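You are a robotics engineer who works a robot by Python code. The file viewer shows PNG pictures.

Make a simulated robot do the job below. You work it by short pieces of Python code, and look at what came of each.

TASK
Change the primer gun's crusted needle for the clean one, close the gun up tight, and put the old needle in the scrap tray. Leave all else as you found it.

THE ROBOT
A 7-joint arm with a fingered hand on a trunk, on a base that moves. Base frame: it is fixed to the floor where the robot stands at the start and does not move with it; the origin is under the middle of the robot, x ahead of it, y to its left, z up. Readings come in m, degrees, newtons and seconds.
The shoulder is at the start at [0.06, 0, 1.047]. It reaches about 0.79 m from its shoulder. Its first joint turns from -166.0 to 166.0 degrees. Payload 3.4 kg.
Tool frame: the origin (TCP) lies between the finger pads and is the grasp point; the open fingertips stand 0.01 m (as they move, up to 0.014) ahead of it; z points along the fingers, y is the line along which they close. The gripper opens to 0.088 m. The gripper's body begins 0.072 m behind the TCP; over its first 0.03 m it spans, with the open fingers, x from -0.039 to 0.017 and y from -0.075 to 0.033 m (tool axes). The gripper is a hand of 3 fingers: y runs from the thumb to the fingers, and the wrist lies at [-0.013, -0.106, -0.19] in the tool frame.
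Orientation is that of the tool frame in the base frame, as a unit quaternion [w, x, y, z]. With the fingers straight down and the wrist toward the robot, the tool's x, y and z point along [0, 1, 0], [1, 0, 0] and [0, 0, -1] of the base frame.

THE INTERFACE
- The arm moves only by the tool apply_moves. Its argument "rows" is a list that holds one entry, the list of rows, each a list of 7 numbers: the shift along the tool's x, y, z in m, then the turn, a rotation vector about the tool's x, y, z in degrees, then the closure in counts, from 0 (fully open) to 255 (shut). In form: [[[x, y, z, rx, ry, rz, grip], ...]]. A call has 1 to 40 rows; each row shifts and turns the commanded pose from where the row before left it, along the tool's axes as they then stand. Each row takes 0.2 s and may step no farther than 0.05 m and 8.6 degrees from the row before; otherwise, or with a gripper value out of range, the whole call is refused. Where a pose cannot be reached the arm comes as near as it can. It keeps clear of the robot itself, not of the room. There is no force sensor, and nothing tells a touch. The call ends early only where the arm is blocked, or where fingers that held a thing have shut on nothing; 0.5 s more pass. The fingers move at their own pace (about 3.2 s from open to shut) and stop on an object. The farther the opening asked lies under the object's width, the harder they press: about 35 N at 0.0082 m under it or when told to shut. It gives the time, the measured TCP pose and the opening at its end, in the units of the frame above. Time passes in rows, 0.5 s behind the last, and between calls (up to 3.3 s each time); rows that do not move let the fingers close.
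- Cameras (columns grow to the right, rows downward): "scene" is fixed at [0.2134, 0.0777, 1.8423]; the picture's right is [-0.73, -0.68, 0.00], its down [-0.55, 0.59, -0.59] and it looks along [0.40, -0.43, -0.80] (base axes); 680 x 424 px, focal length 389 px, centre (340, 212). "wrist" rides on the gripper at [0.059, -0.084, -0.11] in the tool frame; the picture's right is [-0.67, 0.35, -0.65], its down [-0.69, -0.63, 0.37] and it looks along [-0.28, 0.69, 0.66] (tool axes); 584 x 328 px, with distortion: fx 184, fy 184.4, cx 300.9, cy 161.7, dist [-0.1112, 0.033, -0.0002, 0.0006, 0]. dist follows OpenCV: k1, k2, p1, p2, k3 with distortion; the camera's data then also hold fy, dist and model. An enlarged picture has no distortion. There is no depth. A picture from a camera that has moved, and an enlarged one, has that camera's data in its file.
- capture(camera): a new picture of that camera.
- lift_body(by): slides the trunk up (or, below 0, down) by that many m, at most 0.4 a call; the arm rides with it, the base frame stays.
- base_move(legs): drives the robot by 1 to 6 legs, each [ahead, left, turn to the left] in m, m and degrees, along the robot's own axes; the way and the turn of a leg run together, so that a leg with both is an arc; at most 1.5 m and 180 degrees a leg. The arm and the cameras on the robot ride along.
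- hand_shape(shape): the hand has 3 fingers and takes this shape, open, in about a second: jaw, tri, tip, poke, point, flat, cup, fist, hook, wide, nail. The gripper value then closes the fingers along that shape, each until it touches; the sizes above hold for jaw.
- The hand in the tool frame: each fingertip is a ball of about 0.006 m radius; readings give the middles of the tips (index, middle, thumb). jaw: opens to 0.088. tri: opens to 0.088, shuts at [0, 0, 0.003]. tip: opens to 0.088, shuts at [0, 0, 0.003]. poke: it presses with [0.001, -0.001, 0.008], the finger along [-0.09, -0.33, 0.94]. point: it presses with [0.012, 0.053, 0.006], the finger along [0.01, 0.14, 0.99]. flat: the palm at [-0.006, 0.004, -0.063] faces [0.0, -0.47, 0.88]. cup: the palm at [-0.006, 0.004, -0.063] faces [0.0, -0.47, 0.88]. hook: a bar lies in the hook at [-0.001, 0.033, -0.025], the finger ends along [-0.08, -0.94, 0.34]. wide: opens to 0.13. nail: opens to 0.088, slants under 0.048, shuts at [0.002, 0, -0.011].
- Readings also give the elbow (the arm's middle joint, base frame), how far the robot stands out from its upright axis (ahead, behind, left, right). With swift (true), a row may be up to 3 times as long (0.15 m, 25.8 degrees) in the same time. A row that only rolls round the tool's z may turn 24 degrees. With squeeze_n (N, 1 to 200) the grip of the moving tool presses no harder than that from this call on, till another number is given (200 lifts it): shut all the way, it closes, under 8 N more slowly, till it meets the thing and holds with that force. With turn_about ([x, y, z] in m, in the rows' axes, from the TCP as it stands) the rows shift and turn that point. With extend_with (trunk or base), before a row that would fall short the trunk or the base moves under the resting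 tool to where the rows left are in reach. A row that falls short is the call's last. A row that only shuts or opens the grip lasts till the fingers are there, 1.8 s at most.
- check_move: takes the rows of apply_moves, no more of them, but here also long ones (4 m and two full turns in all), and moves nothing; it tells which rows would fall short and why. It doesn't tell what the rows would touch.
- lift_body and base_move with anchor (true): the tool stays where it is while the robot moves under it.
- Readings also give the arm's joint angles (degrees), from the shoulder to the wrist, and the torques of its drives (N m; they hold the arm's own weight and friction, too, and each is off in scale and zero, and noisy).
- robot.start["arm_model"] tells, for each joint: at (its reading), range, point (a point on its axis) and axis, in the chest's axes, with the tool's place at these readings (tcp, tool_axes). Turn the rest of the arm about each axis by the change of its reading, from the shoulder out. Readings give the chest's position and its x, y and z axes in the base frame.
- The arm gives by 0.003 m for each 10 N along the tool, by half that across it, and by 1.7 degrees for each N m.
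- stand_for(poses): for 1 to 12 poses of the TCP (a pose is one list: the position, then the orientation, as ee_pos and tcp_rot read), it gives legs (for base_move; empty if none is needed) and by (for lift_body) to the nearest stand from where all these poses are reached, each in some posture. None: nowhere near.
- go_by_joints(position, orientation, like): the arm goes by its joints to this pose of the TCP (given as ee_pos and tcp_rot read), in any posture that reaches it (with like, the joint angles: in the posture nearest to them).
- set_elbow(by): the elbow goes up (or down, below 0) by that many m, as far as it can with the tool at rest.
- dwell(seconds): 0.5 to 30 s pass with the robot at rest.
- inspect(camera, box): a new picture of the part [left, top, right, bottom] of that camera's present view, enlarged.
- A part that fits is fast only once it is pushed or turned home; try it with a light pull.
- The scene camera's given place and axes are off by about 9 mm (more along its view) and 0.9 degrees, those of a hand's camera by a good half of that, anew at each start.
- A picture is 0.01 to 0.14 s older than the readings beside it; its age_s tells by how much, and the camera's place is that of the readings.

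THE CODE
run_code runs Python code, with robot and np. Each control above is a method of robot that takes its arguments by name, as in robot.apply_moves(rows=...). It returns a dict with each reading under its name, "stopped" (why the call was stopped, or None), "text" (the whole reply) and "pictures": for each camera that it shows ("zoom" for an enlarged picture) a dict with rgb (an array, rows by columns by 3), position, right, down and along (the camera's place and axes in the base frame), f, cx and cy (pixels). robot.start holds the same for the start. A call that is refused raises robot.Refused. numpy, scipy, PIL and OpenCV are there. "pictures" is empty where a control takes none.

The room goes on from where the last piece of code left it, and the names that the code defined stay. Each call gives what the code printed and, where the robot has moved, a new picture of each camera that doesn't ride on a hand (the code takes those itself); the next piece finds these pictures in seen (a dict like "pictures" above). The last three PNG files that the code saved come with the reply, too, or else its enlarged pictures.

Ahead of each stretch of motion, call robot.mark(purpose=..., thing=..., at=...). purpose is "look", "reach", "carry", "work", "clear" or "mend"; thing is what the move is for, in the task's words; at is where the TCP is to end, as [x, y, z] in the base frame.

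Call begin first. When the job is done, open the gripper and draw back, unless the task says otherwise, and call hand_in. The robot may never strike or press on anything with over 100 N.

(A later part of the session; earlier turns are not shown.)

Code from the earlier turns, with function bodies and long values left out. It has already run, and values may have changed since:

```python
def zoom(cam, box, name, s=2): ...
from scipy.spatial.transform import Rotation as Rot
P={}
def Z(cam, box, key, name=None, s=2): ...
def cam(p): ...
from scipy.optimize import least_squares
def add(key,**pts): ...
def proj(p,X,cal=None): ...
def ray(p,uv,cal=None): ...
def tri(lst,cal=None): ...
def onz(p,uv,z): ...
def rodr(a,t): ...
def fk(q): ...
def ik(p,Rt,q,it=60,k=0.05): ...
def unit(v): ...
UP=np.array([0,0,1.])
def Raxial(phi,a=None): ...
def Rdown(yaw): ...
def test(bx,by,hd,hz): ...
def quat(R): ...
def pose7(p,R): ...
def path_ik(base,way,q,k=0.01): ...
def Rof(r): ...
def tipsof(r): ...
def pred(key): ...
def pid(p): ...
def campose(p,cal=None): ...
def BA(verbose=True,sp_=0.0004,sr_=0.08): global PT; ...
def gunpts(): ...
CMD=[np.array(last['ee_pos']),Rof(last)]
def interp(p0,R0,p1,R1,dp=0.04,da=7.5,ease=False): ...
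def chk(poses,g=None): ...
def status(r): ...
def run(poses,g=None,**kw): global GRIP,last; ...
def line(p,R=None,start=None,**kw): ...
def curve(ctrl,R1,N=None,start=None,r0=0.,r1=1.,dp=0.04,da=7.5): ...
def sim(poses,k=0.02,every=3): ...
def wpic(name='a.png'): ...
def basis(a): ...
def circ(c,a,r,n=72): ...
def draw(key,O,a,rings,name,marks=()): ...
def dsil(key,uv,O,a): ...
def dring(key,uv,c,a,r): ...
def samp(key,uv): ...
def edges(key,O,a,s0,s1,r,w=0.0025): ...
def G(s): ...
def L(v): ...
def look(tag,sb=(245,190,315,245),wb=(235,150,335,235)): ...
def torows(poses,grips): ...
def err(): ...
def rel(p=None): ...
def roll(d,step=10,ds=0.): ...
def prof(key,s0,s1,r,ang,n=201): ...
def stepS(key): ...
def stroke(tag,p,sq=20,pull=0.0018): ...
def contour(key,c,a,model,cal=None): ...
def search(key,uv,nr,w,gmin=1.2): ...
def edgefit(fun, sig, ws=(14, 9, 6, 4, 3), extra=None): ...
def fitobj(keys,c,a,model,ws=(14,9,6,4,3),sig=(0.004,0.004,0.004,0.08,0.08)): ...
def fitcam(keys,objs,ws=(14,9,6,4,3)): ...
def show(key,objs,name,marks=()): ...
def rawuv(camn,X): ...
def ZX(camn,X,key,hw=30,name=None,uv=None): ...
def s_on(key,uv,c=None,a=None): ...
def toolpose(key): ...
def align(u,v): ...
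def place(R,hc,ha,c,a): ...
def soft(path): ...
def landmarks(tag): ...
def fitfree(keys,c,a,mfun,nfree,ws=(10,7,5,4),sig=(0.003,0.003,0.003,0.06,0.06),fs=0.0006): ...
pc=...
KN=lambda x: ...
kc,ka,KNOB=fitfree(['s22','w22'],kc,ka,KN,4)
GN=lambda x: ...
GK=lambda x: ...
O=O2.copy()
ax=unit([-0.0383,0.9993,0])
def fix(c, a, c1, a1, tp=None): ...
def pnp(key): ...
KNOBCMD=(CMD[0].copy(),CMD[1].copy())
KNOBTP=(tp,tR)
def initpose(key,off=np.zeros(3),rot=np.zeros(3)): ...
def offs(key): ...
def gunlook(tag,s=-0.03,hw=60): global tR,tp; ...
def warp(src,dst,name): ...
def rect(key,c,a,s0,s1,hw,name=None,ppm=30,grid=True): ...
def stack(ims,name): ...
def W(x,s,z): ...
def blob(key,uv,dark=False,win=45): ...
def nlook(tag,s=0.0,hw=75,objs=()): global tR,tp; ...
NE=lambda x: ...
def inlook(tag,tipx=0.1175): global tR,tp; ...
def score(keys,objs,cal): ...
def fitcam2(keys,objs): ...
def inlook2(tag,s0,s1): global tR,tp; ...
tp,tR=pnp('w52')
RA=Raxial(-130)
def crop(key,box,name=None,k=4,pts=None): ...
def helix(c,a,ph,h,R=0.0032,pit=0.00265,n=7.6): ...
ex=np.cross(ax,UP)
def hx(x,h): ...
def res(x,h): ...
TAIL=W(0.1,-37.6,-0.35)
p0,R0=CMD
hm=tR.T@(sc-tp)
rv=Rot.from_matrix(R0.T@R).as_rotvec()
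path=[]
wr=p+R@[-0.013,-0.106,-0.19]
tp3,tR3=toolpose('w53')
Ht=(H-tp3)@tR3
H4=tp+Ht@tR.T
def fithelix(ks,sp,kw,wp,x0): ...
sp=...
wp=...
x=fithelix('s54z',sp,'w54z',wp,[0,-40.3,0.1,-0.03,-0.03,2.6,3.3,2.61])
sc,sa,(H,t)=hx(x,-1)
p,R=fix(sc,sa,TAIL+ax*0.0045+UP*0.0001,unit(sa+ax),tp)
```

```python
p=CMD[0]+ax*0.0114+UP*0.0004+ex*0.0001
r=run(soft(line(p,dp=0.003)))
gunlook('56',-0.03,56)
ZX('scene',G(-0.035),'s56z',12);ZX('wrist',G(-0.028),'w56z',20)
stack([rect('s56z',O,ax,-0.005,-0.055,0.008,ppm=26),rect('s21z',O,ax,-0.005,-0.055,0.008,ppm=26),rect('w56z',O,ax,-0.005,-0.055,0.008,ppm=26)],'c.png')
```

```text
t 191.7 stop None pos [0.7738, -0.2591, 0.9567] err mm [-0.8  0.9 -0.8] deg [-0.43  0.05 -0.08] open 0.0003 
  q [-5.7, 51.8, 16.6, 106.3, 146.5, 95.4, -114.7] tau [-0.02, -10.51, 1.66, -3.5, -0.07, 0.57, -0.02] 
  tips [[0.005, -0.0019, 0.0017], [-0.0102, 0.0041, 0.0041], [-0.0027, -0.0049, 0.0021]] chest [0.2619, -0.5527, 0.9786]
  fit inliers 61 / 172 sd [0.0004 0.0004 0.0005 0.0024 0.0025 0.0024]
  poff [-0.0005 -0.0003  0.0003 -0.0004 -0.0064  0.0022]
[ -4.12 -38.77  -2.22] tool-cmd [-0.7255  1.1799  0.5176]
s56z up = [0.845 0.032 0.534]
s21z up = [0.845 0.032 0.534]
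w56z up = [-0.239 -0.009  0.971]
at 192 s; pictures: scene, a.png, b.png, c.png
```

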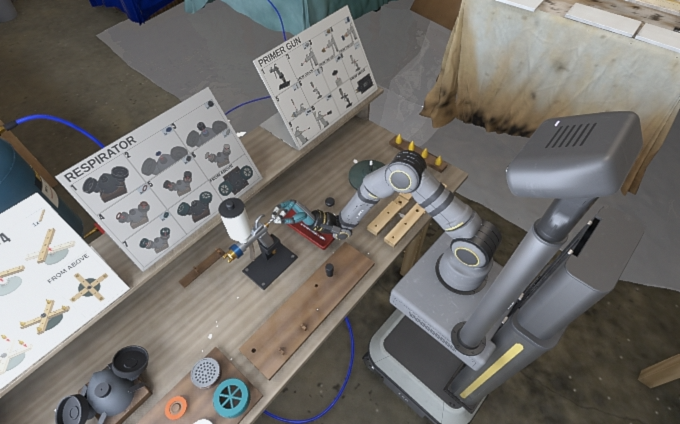

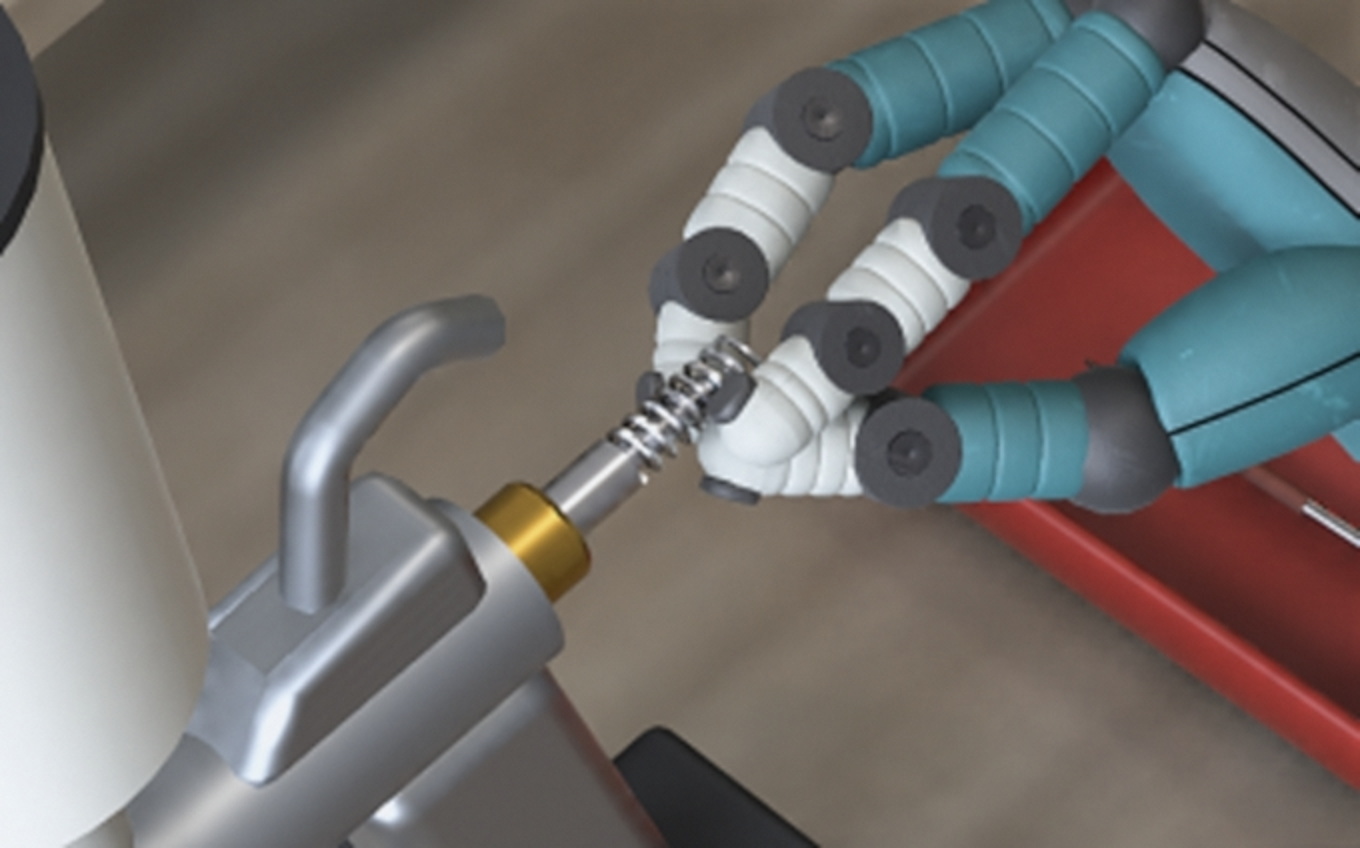

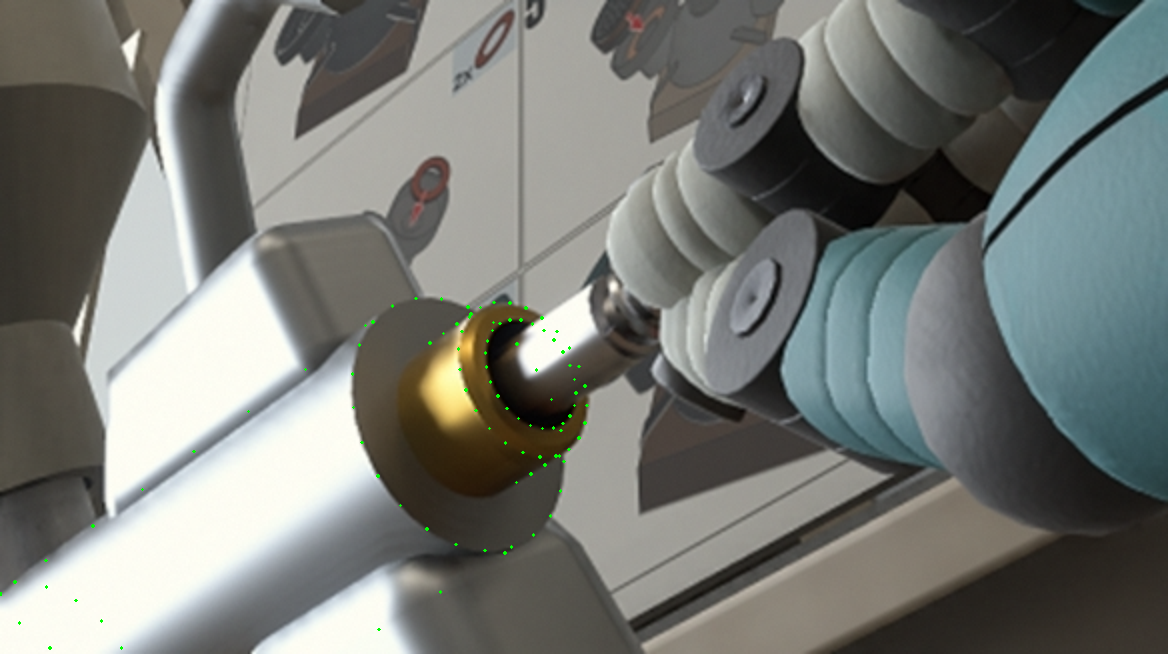

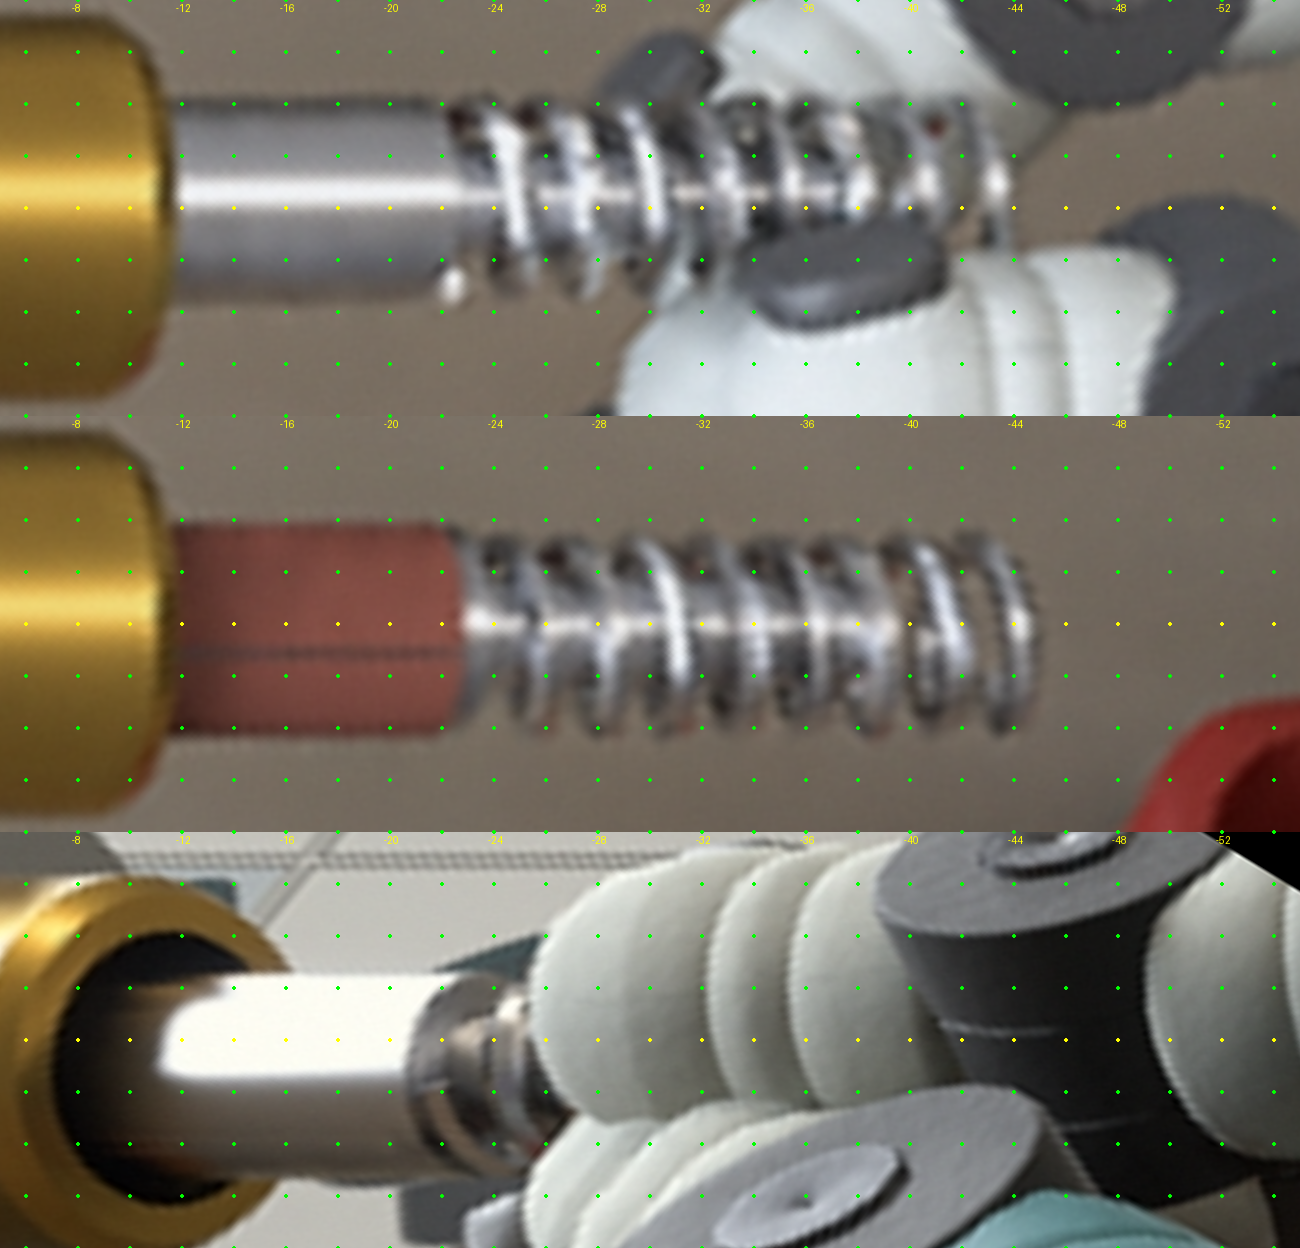

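```python
exx,eyy=RA[:,0],RA[:,1];print(exx,eyy)
p0,R0=CMD;rv=Rot.from_matrix(R0.T@RA).as_rotvec()
path=[(p0+(a*exx+b*eyy+c*ax)*1e-3,R0@Rot.from_rotvec(rv*u).as_matrix()) for a,b,c,u in((-0.4,-2,0,0.04),(-1.5,-4.8,0,0.12),(-3.5,-7.5,-0.3,0.22),(-5.5,-9.5,-3,0.35))]
robot.mark(purpose='clear',thing='needle spring',at=L(path[-1][0]))
r=run(path)
gunlook('57',-0.03,56)
ZX('scene',G(-0.035),'s57z',12);ZX('wrist',G(-0.03),'w57z',20)
stack([rect('s57z',O,ax,-0.005,-0.055,0.008,ppm=26),rect('s21z',O,ax,-0.005,-0.055,0.008,ppm=26),rect('w57z',O,ax,-0.005,-0.055,0.008,ppm=26)],'c.png')
```

```text
[-0.6423 -0.0246  0.766 ] [0.7655 0.0293 0.6428]
t 193.2 stop None pos [0.7709, -0.2623, 0.9478] err mm [-0.   0.8  0.6] deg [-0.12  0.12  0.04] open 0.0003 
  q [-5.5, 51.3, 13.9, 106.0, 141.2, 93.7, -112.4] tau [0.46, -11.26, 1.26, -3.34, 0.07, 0.68, 0.01] 
  tips [[0.005, -0.0019, 0.0017], [-0.0088, 0.0032, 0.003], [-0.003, -0.0037, 0.0026]] chest [0.2619, -0.5526, 0.9786]
  fit inliers 62 / 172 sd [0.0004 0.0004 0.0005 0.0023 0.0021 0.0022]
  poff [ 0.0007  0.0012  0.001   0.0008 -0.0084 -0.0006]
[ -7.71 -41.36 -12.02] tool-cmd [-0.5877  1.5894  1.0324]
s57z up = [0.845 0.032 0.534]
s21z up = [0.845 0.032 0.534]
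w57z up = [-0.267 -0.01   0.964]
at 193 s; pictures: scene, a.png, b.png, c.png
```

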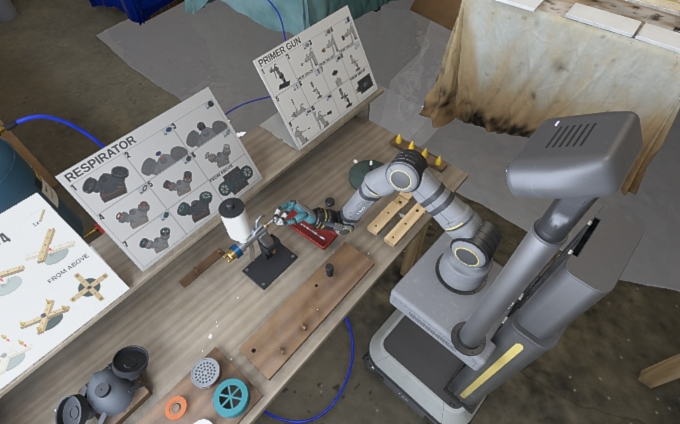

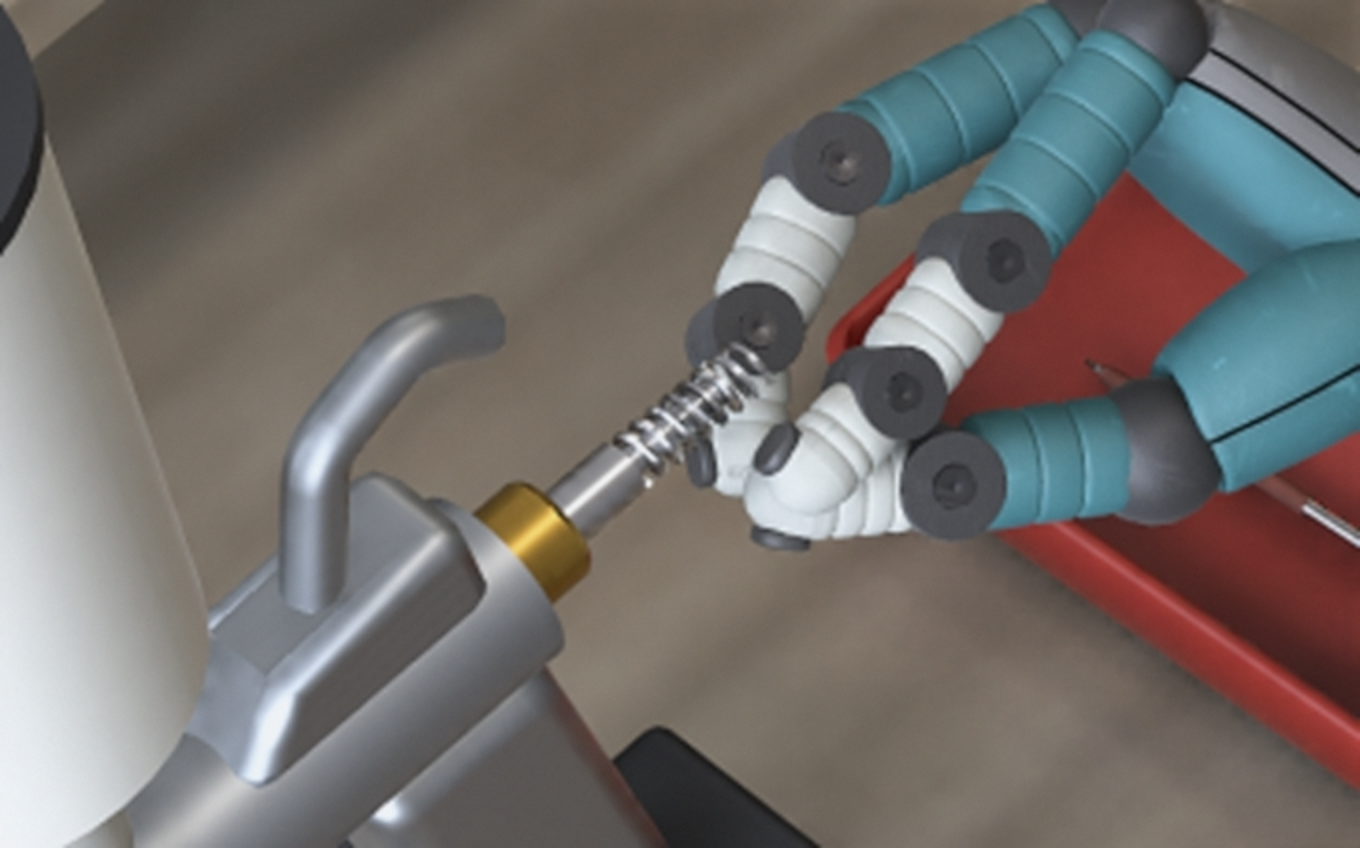

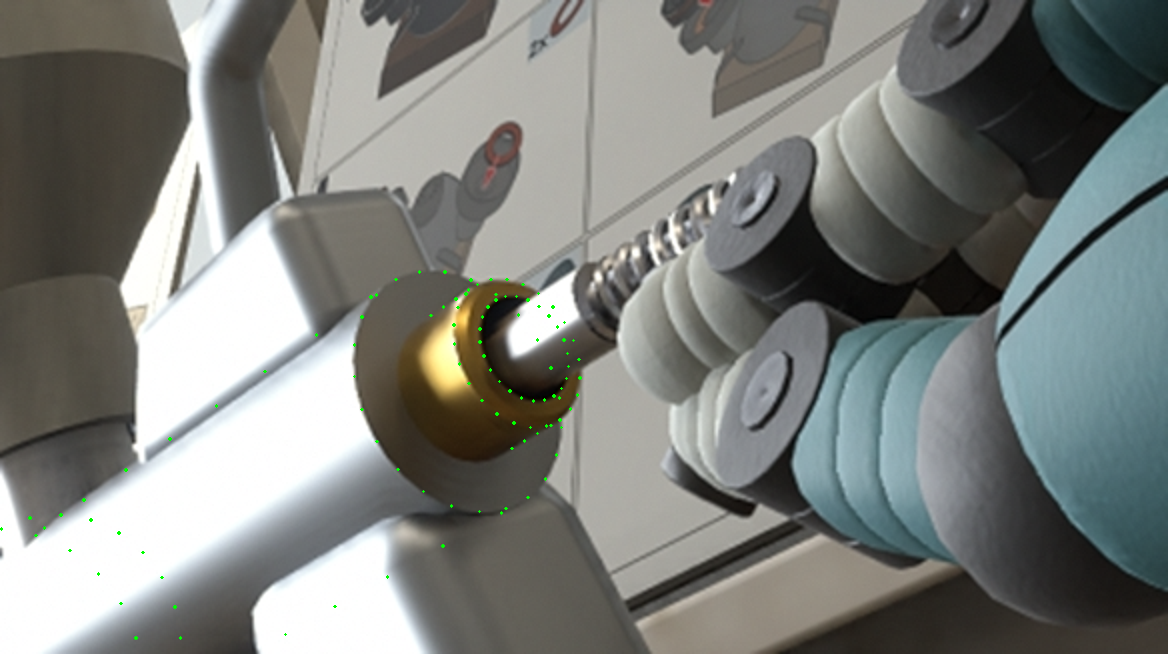

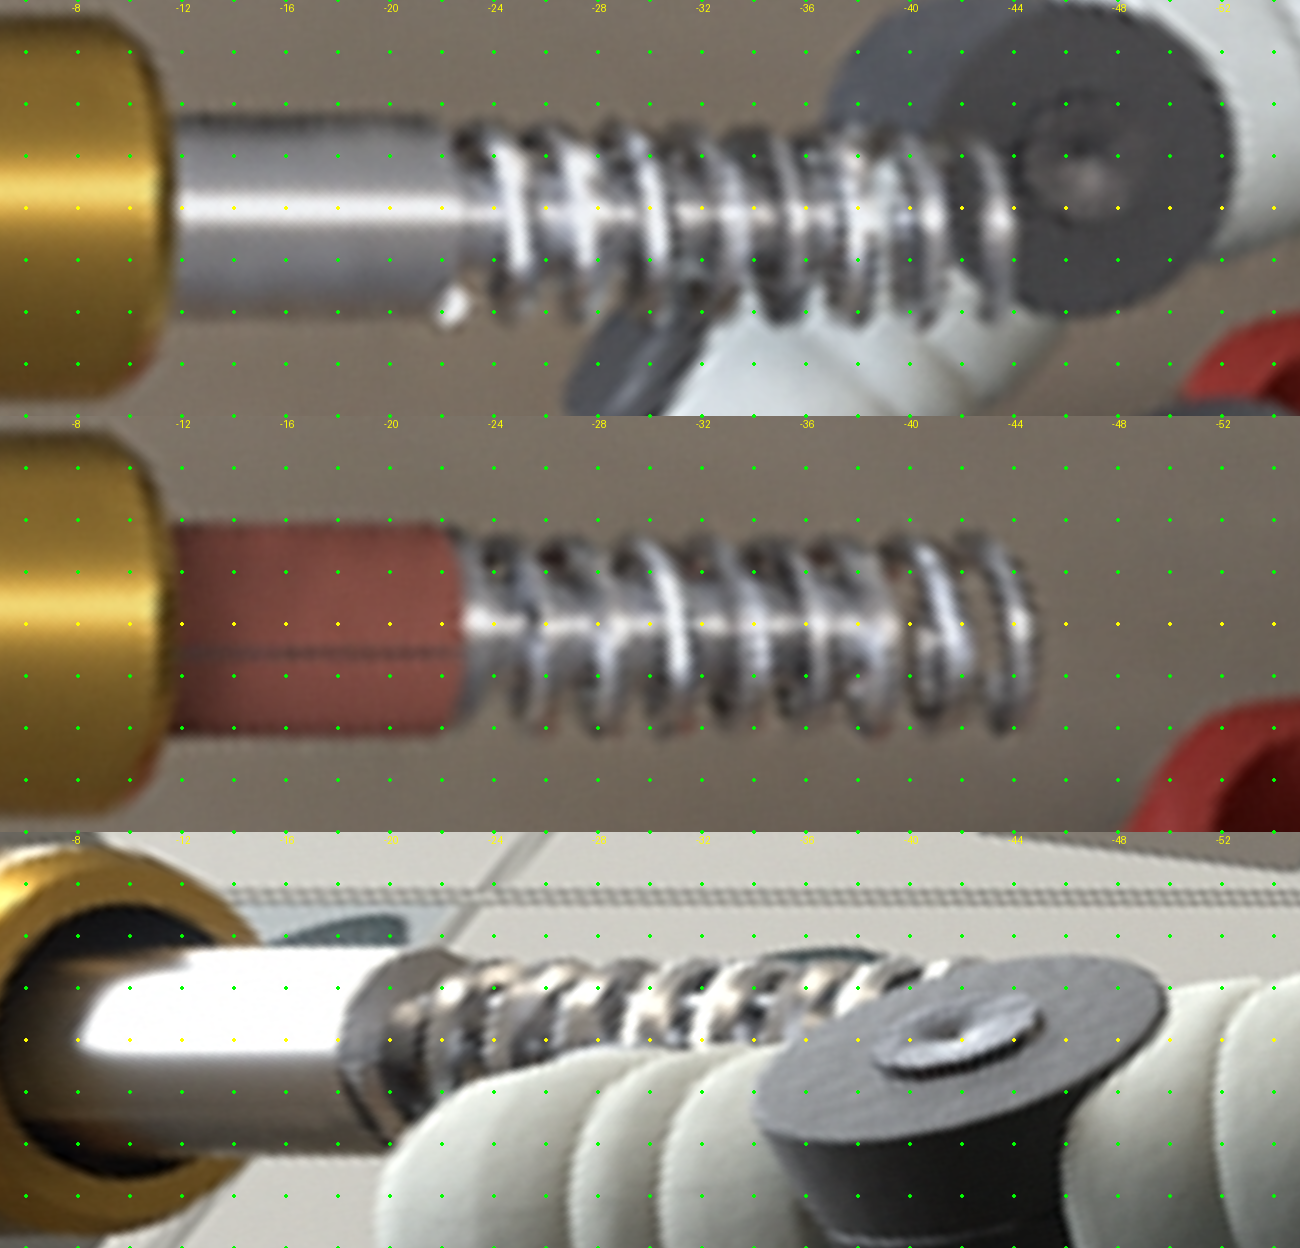

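```python
print(KNOB,KNOBCMD,KNOBTP)
ZX('scene',pc+UP*0.025,'s57k',14)
kc,ka=fitobj(['s57k'],pc,-UP,KNOB,sig=(0.002,0.002,0.0005,0.02,0.02))
print(kc,ka,(kc-pc)*1e3)
show('s57k',[(kc,ka,KNOB)],'a.png');show('s3',[],'b.png');show('w3',[],'c.png')
for k in P:
    if k[0]=='s' and k[1:].isdigit() and 3<=int(k[1:])<=20:
        try: print(k,stepS(k),P[k]['r']['opening'],rel(np.array(P[k]['r']['ee_pos'])))
        except Exception as e: print(k,e)
```

```text
[('cyl', -0.021, -0.003, np.float64(0.010441697436391235)), ('cyl', -0.045, -0.026, np.float64(0.012370764774867008)), ('ring', -0.0008, np.float64(0.010441697436391235), 1), ('ring', np.float64(-0.04884509505819662), np.float64(0.010981537252579283), -1)] (array([ 0.6164, -0.2997,  0.8109]), array([[-0.9848,  0.1734,  0.0121],
       [ 0.1735,  0.9848,  0.0044],
       [-0.0111,  0.0064, -0.9999]])) (array([ 0.6162, -0.3014,  0.812 ]), array([[-0.9853,  0.1703,  0.0109],
       [ 0.1704,  0.9854, -0.    ],
       [-0.0108,  0.0018, -0.9999]]))
  fit inliers 48 / 68 sd [0.0002 0.0002 0.0005 0.0024 0.0023]
[ 0.6145 -0.301   0.776 ] [ 0.0003 -0.0014 -1.    ] [-0.5302  0.2727  0.0098]
s3 -24.69 0.0211 [  0.2  -55.73   1.17]
s4 -24.7 0.0447 [ -0.06 -39.01  -2.13]
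s5 -24.71 0.0151 [ -0.09 -39.81   1.77]
s6 -25.16 0.0133 [  0.9  -40.25  -2.83]
s7 -25.16 0.0133 [  0.99 -40.45  -2.93]
s8 -25.16 0.0422 [  0.09 -43.12   1.87]
s9 -25.16 0.0418 [  1.27 -41.06  -0.53]
s10 -25.16 0.0183 [  0.96 -41.15  -0.43]
s11 -25.62 0.0167 [  0.85 -41.45  -0.23]
s12 -25.98 0.0152 [  0.87 -40.95   3.27]
s13 -26.01 0.0139 [ -0.56 -41.79   4.27]
s14 -26.42 0.0173 [ -0.06 -41.61   0.87]
s15 -26.88 0.0141 [  0.6  -42.74  -0.73]
s16 -27.32 0.0157 [  0.4  -42.73  -0.63]
s17 -27.75 0.0157 [  1.21 -42.56  -0.23]
s18 -28.19 0.0164 [ -0.28 -42.31  -0.33]
s19 -28.62 0.0134 [  0.5  -42.74  -0.03]
s20 -32.16 0.0174 [  0.02 -44.72  -1.13]
at 193 s; pictures: a.png, b.png, c.png
```

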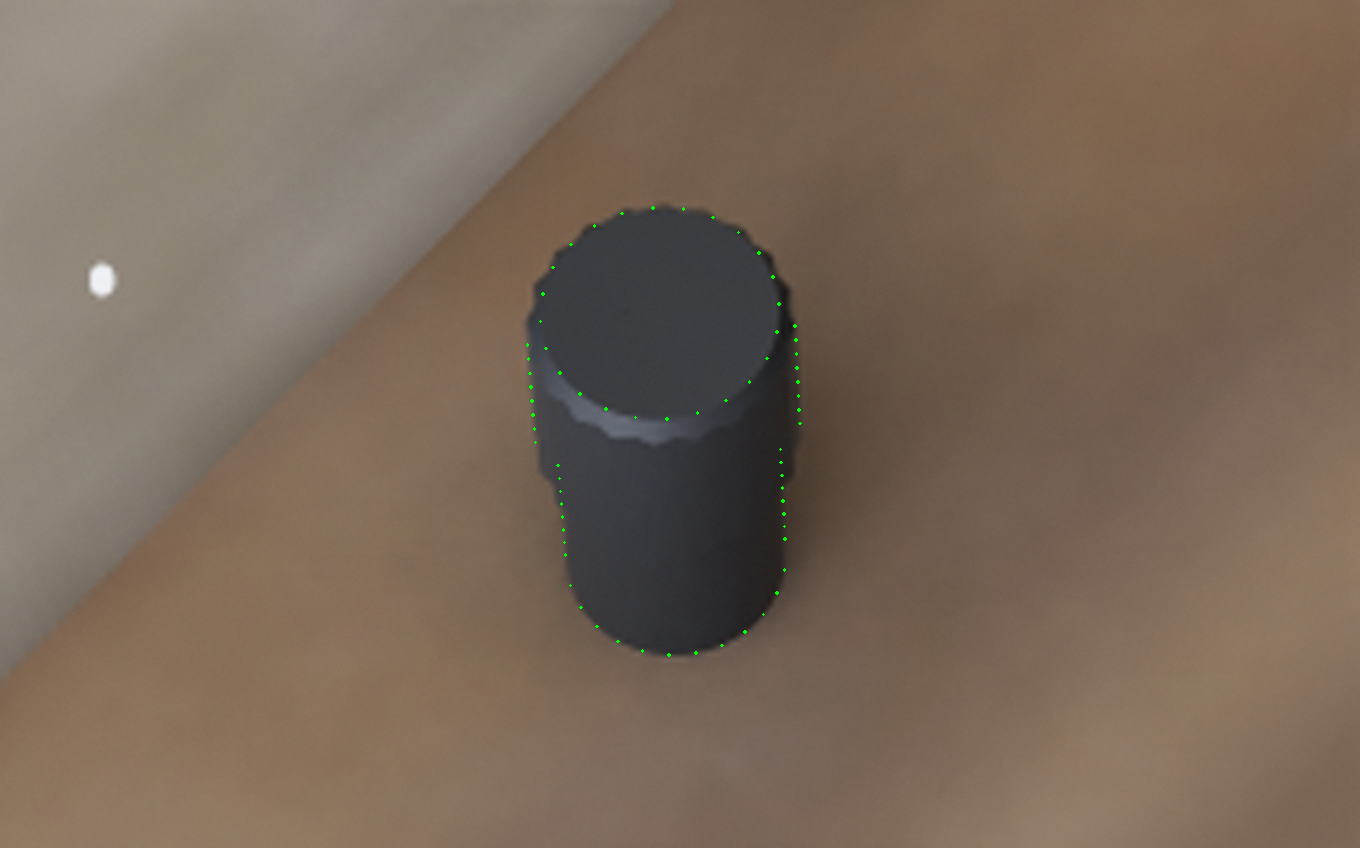

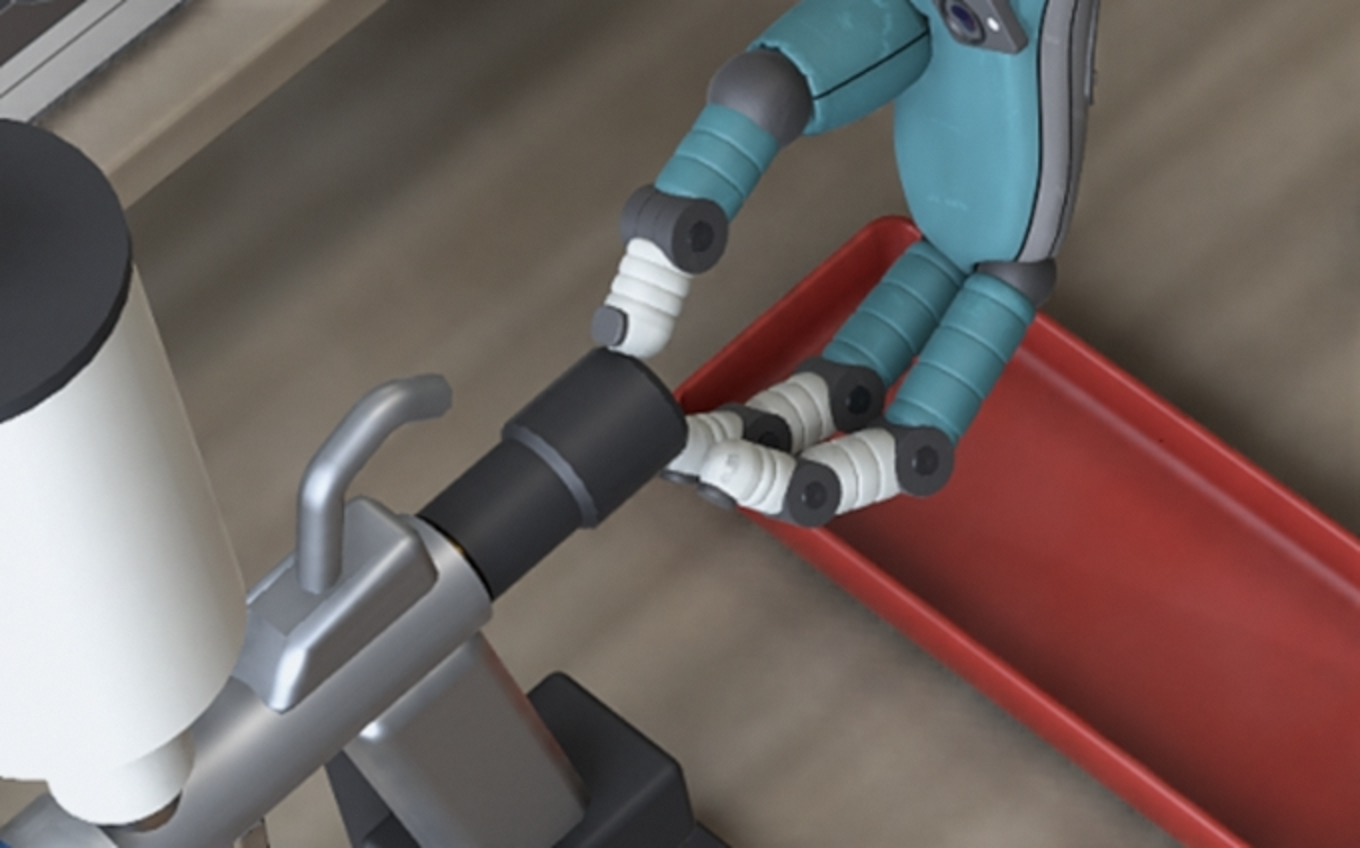

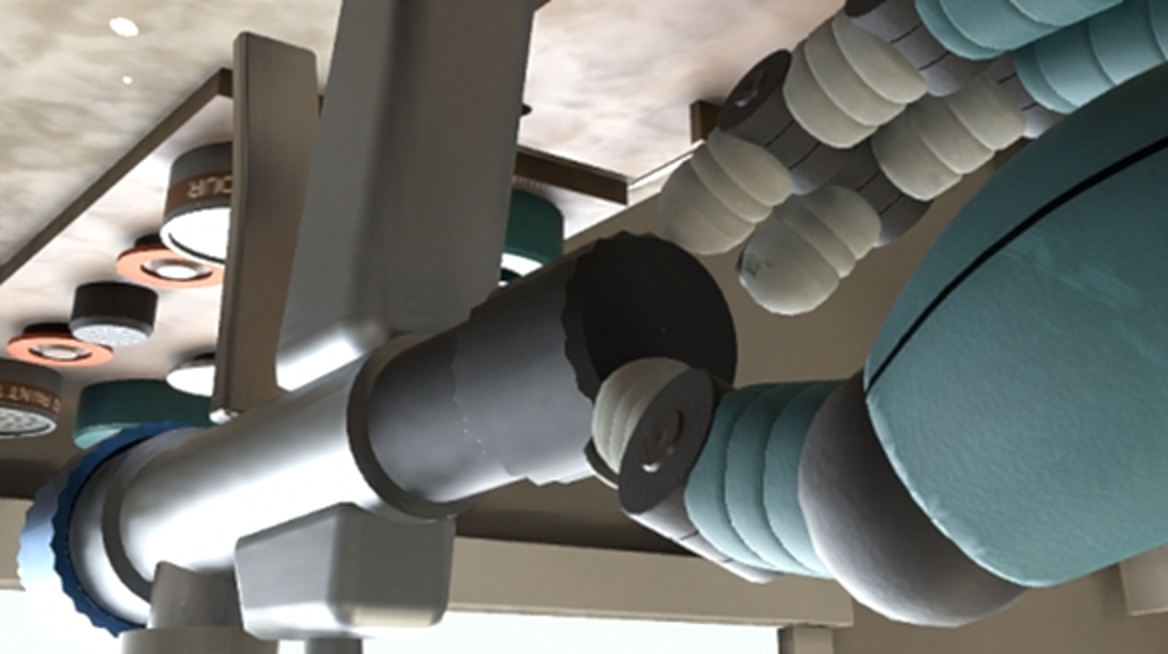

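```python
Rk=Rdown(80);hk=np.array([-0.0008,-0.0008,0.037])
gk=kc-Rk@hk
p=gk-np.array([-0.0005,-0.0008,0.0003])
p1=CMD[0]-ax*0.014-exx*0.001
path=line(p1,dp=0.008)
path+=soft(curve([p1-ax*0.07,(0.66,-0.34,0.97),p+UP*0.14,p],Rk,start=path[-1],r0=0.04,r1=0.8,dp=0.035))
g=[255]*3+[135]*(len(path)-3)
print(len(path),np.array([q[0] for q in path]).round(3));chk(path,g);sim(path)
```

```text
20 [[ 0.772 -0.27   0.947]
 [ 0.772 -0.277  0.946]
 [ 0.769 -0.296  0.947]
 [ 0.763 -0.306  0.948]
 [ 0.754 -0.314  0.95 ]
 [ 0.744 -0.32   0.951]
 [ 0.732 -0.324  0.952]
 [ 0.719 -0.326  0.952]
 [ 0.706 -0.327  0.952]
 [ 0.693 -0.326  0.951]
 [ 0.68  -0.325  0.948]
 [ 0.667 -0.322  0.944]
 [ 0.656 -0.319  0.938]
 [ 0.645 -0.316  0.929]
 [ 0.636 -0.312  0.919]
 [ 0.629 -0.308  0.905]
 [ 0.621 -0.304  0.881]
 [ 0.616 -0.3    0.847]
 [ 0.615 -0.3    0.823]
 [ 0.614 -0.299  0.813]]
every row is in reach
fingertips at the last pose, as now bent (base frame): [[0.608, -0.3, 0.811], [0.623, -0.298, 0.81], [0.616, -0.305, 0.811]]
0 [ 0.772 -0.27   0.947] [  -1.   52.   17.  106.  138.   93. -114.] 0.0 el [ 0.55 -0.54  1.11] wr [ 0.68 -0.44  0.85] cam [ 0.66 -0.37  0.92]
3 [ 0.763 -0.306  0.948] [  11.   46.   21.  110.  121.   85. -115.] 0.0 el [ 0.53 -0.58  1.14] wr [ 0.69 -0.5   0.88] cam [ 0.66 -0.42  0.94]
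6 [ 0.732 -0.324  0.952] [  17.   33.   21.  114.  103.   75. -113.] 0.0 el [ 0.49 -0.59  1.18] wr [ 0.69 -0.54  0.95] cam [ 0.64 -0.44  0.97]
9 [ 0.693 -0.326  0.951] [  17.   19.   22.  118.   87.   65. -109.] 0.0 el [ 0.44 -0.57  1.21] wr [ 0.68 -0.53  1.02] cam [ 0.61 -0.44  1.  ]
12 [ 0.656 -0.319  0.938] [  13.    8.   25.  120.   71.   55. -102.] 0.0 el [ 0.39 -0.55  1.23] wr [ 0.65 -0.49  1.07] cam [ 0.58 -0.42  1.02]
15 [ 0.629 -0.308  0.905] [  6.   4.  29. 121.  49.  43. -88.] 0.0 el [ 0.37 -0.54  1.24] wr [ 0.62 -0.43  1.09] cam [ 0.56 -0.39  1.01]
18 [ 0.615 -0.3    0.823] [  5.  15.  33. 126.  51.  27. -97.] 0.0 el [ 0.42 -0.54  1.22] wr [ 0.61 -0.41  1.01] cam [ 0.54 -0.37  0.93]
19 [ 0.614 -0.299  0.813] [  6.  17.  35. 126.  52.  25. -99.] 0.0 el [ 0.43 -0.54  1.22] wr [ 0.61 -0.41  1.  ] cam [ 0.54 -0.37  0.92]
at 193 s; pictures: scene
```

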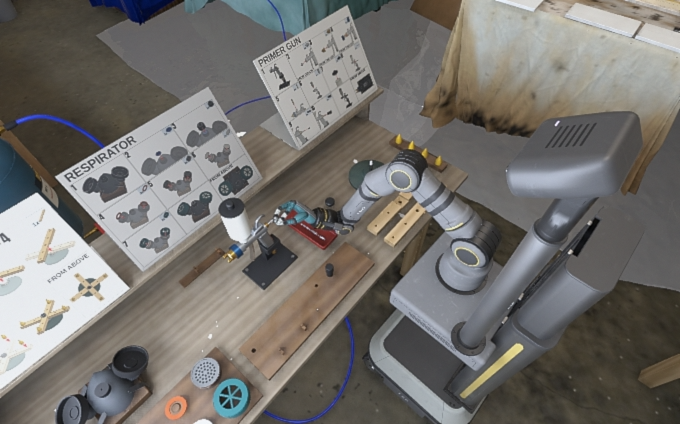

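```python
robot.mark(purpose='reach',thing="primer gun's rear knob",at=L(p))
r=run(path,g,squeeze_n=12)
ZX('scene',pc+UP*0.03,'s58',25);ZX('wrist',pc+UP*0.025,'w58',60)
landmarks('58');tp,tR=pnp('w58')
fitcam(['w58'],[(kc,ka,KNOB)],ws=(10,7,5,4));tp,tR=toolpose('w58');print(tR.T@(kc+UP*0.034-tp),tR.T@ka,(tp-CMD[0])*1e3)
show('s58',[(kc,ka,KNOB)],'a.png');show('w58',[(kc,ka,KNOB)],'b.png')
ZX('scene',G(-0.035),'s58z',12);stack([rect('s58z',O,ax,-0.005,-0.055,0.008,ppm=26),rect('s21z',O,ax,-0.005,-0.055,0.008,ppm=26)],'c.png')
```

```text
t 197.7 stop None pos [0.6139, -0.299, 0.8142] err mm [-0.5  0.3  1.5] deg [-0.09  0.24 -0.21] open 0.0409 
  q [-23.0, 14.5, 4.2, 125.9, 62.9, 31.5, -105.8] tau [0.77, -7.03, 0.33, -3.9, 0.29, 0.13, -0.01] 
  tips [[0.0054, 0.0272, 0.004], [-0.0101, 0.0277, 0.004], [-0.0001, -0.0265, 0.0029]] chest [0.2616, -0.5525, 0.9786]
landmarks [('hole1', array([-2.2,  0.5])), ('hole2', array([-0.1, -3.8])), ('sp1', array([-2.6, -1.4])), ('sp2', array([-1.1, -0.5])), ('sp3', array([-1.7, -1.3])), ('sp4', array([-1.9, -1.1])), ('sp7', array([  1.5, -18.6]))]
  pnp 7 res 1.0 tool-cmd [-0.88  0.01  0.21] [-0.06  0.38 -0.22]
  fit inliers 56 / 68 sd [0.0001 0.0001 0.0002 0.0006 0.0007 0.0009]
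  poff [ 0.0004 -0.0007 -0.0017 -0.0027 -0.0011  0.0011]
[-0.0018 -0.0018  0.0034] [-0.0065  0.0024  1.    ] [-1.2376  0.3238  0.7331]
s58z up = [0.845 0.032 0.534]
s21z up = [0.845 0.032 0.534]
at 198 s; pictures: scene, a.png, b.png, c.png
```

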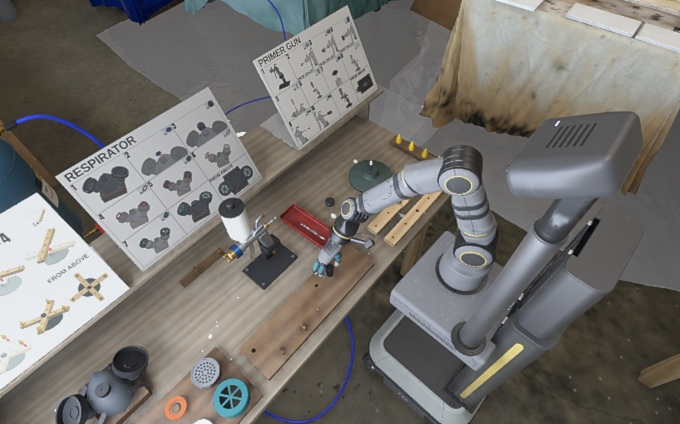

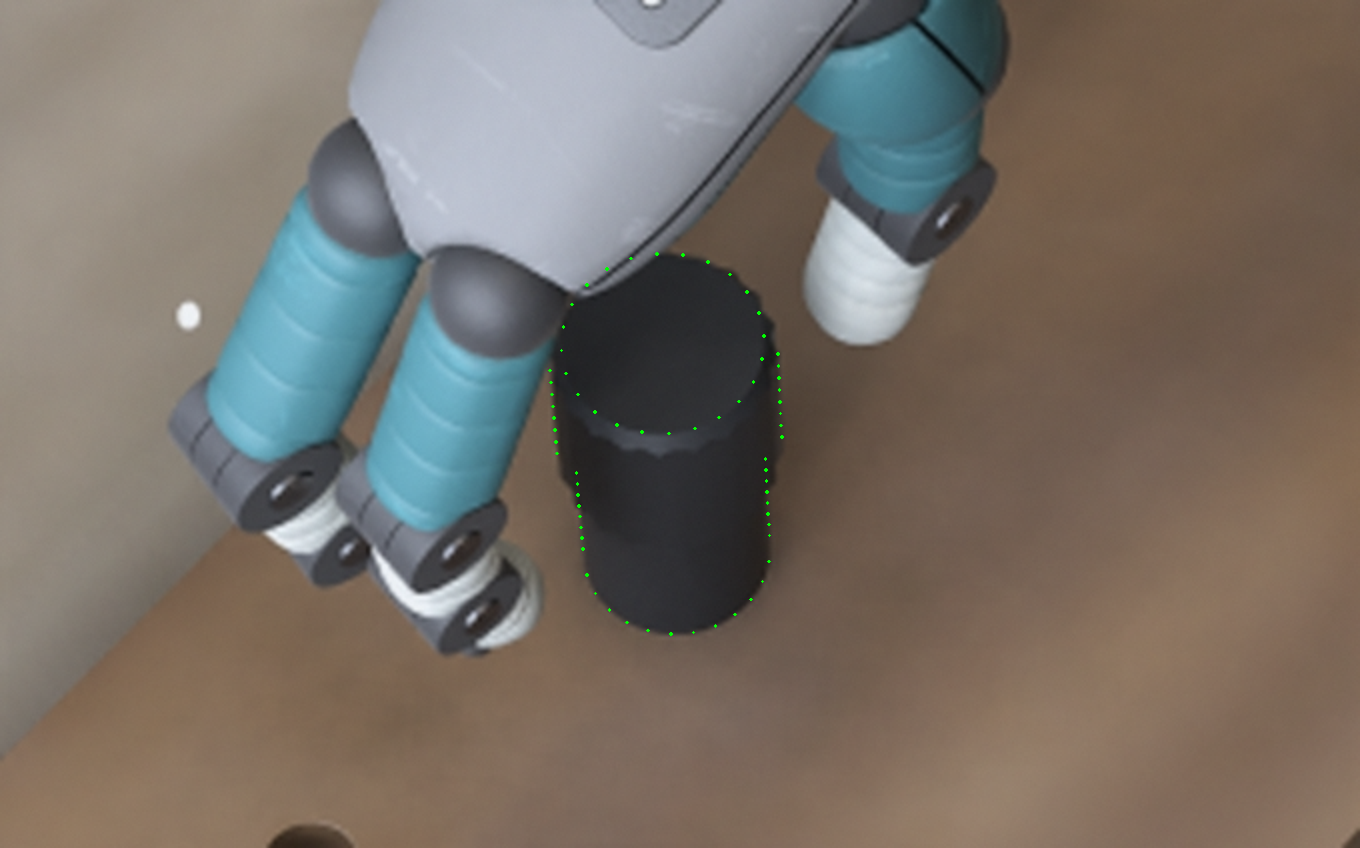

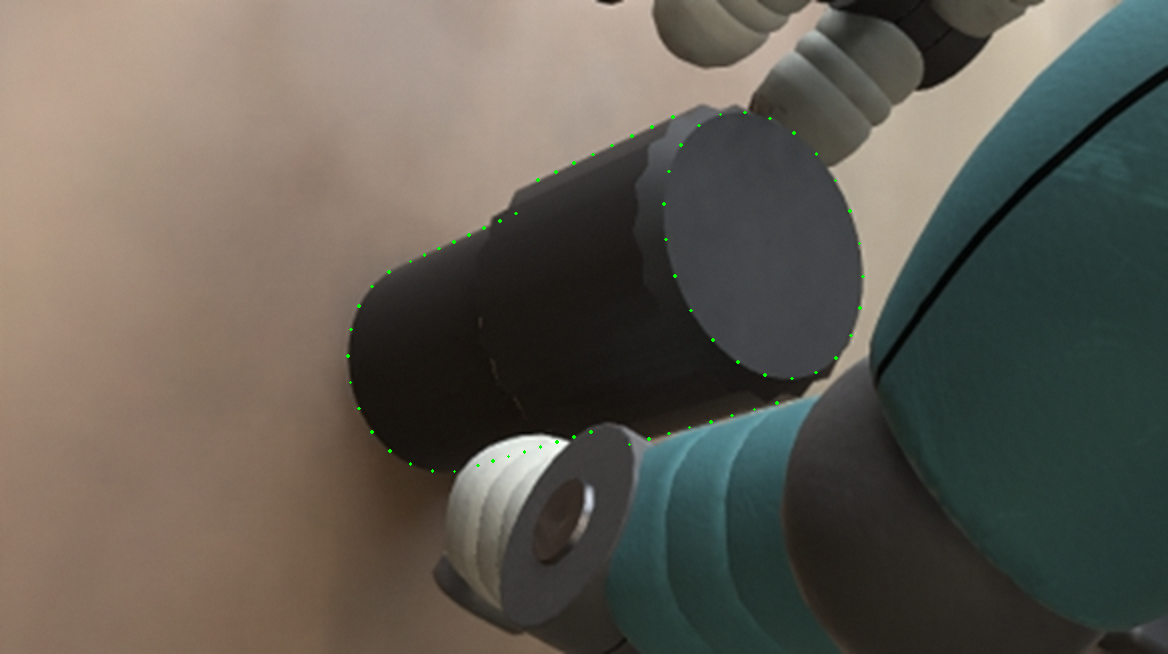

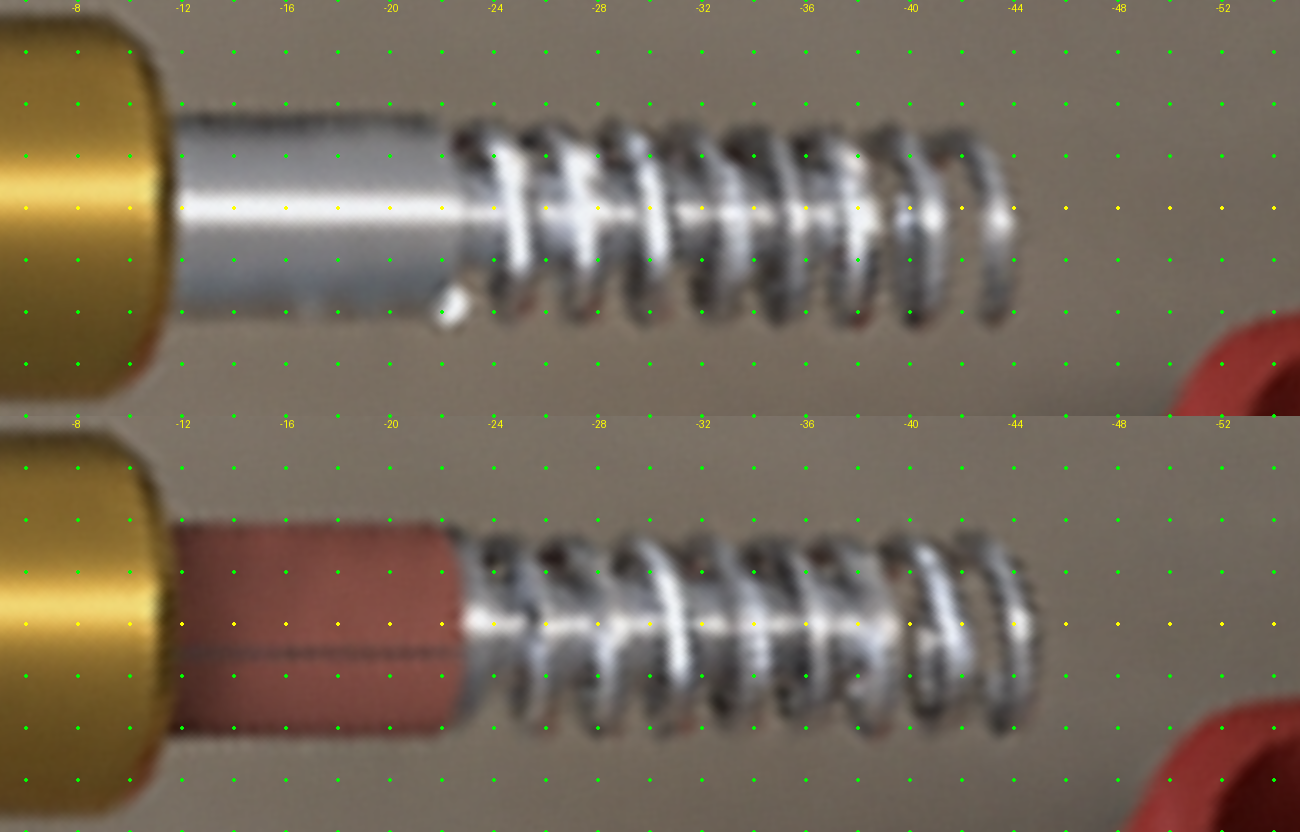

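```python
p=CMD[0]+tR@np.array([-0.0009,-0.001,0.0004])
robot.mark(purpose='reach',thing="primer gun's rear knob",at=L(p))
r=run([(p,Rk),(p,Rk)],[150,255],squeeze_n=15)
assert r['stopped'] is None and 0.013<r['opening']<0.025
robot.mark(purpose='carry',thing="primer gun's rear knob",at=L(G(-0.042)))
r=run(line(p+UP*0.03,dp=0.008))
ZX('scene',pc+UP*0.05,'s59',25);ZX('wrist',pc+UP*0.05,'w59',60)
landmarks('59');tp,tR=pnp('w59')
kc2,ka2=fitobj(['s59','w59'],tp+tR@hk,tR[:,2],KNOB);print(tR.T@(kc2-tp),tR.T@ka2)
show('s59',[(kc2,ka2,KNOB)],'a.png');show('w59',[(kc2,ka2,KNOB)],'b.png')
```

```text
t 199.7 stop None pos [0.6141, -0.2985, 0.813] err mm [-1.   2.   0.7] deg [-0.09  0.24 -0.21] open 0.0171 
  q [-22.8, 14.5, 4.2, 126.0, 63.2, 31.5, -106.3] tau [0.64, -7.34, -0.11, -4.16, 0.19, 0.14, 0.01] 
  tips [[0.0055, 0.0135, 0.0032], [-0.0088, 0.0142, 0.0028], [0.0011, -0.017, 0.0015]] chest [0.2615, -0.5525, 0.9786]
t 201.2 stop None pos [0.6134, -0.3003, 0.8431] err mm [-1.7  0.2  0.8] deg [ 0.02  0.23 -0.1 ] open 0.0163 
  q [-23.9, 9.7, 3.0, 125.1, 56.4, 34.7, -97.7] tau [0.15, -7.26, 0.21, -4.79, 0.2, 0.08, 0.06] 
  tips [[0.0044, 0.0119, 0.0026], [-0.0092, 0.013, 0.0037], [-0.0003, -0.0163, 0.0022]] chest [0.2615, -0.5526, 0.9786]
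landmarks [('hole1', array([-2. ,  2.3])), ('hole2', array([ 0.3, -0.5])), ('sp1', array([-1.6,  0.4])), ('sp2', array([-1.8,  1.8])), ('sp3', array([-2.4,  0.8])), ('sp4', array([-2.2,  1.9])), ('sp6', array([0., 0.])), ('sp7', array([ 2.5, -2.2]))]
  pnp 8 res 1.0 tool-cmd [-1.51 -0.29 -0.01] [ 0.01  0.3  -0.19]
  fit inliers 57 / 136 sd [0.0001 0.0001 0.0001 0.0027 0.0022]
[-0.0022 -0.001   0.0363] [-0.0327 -0.0022  0.9995]
at 201 s; pictures: scene, a.png, b.png
```

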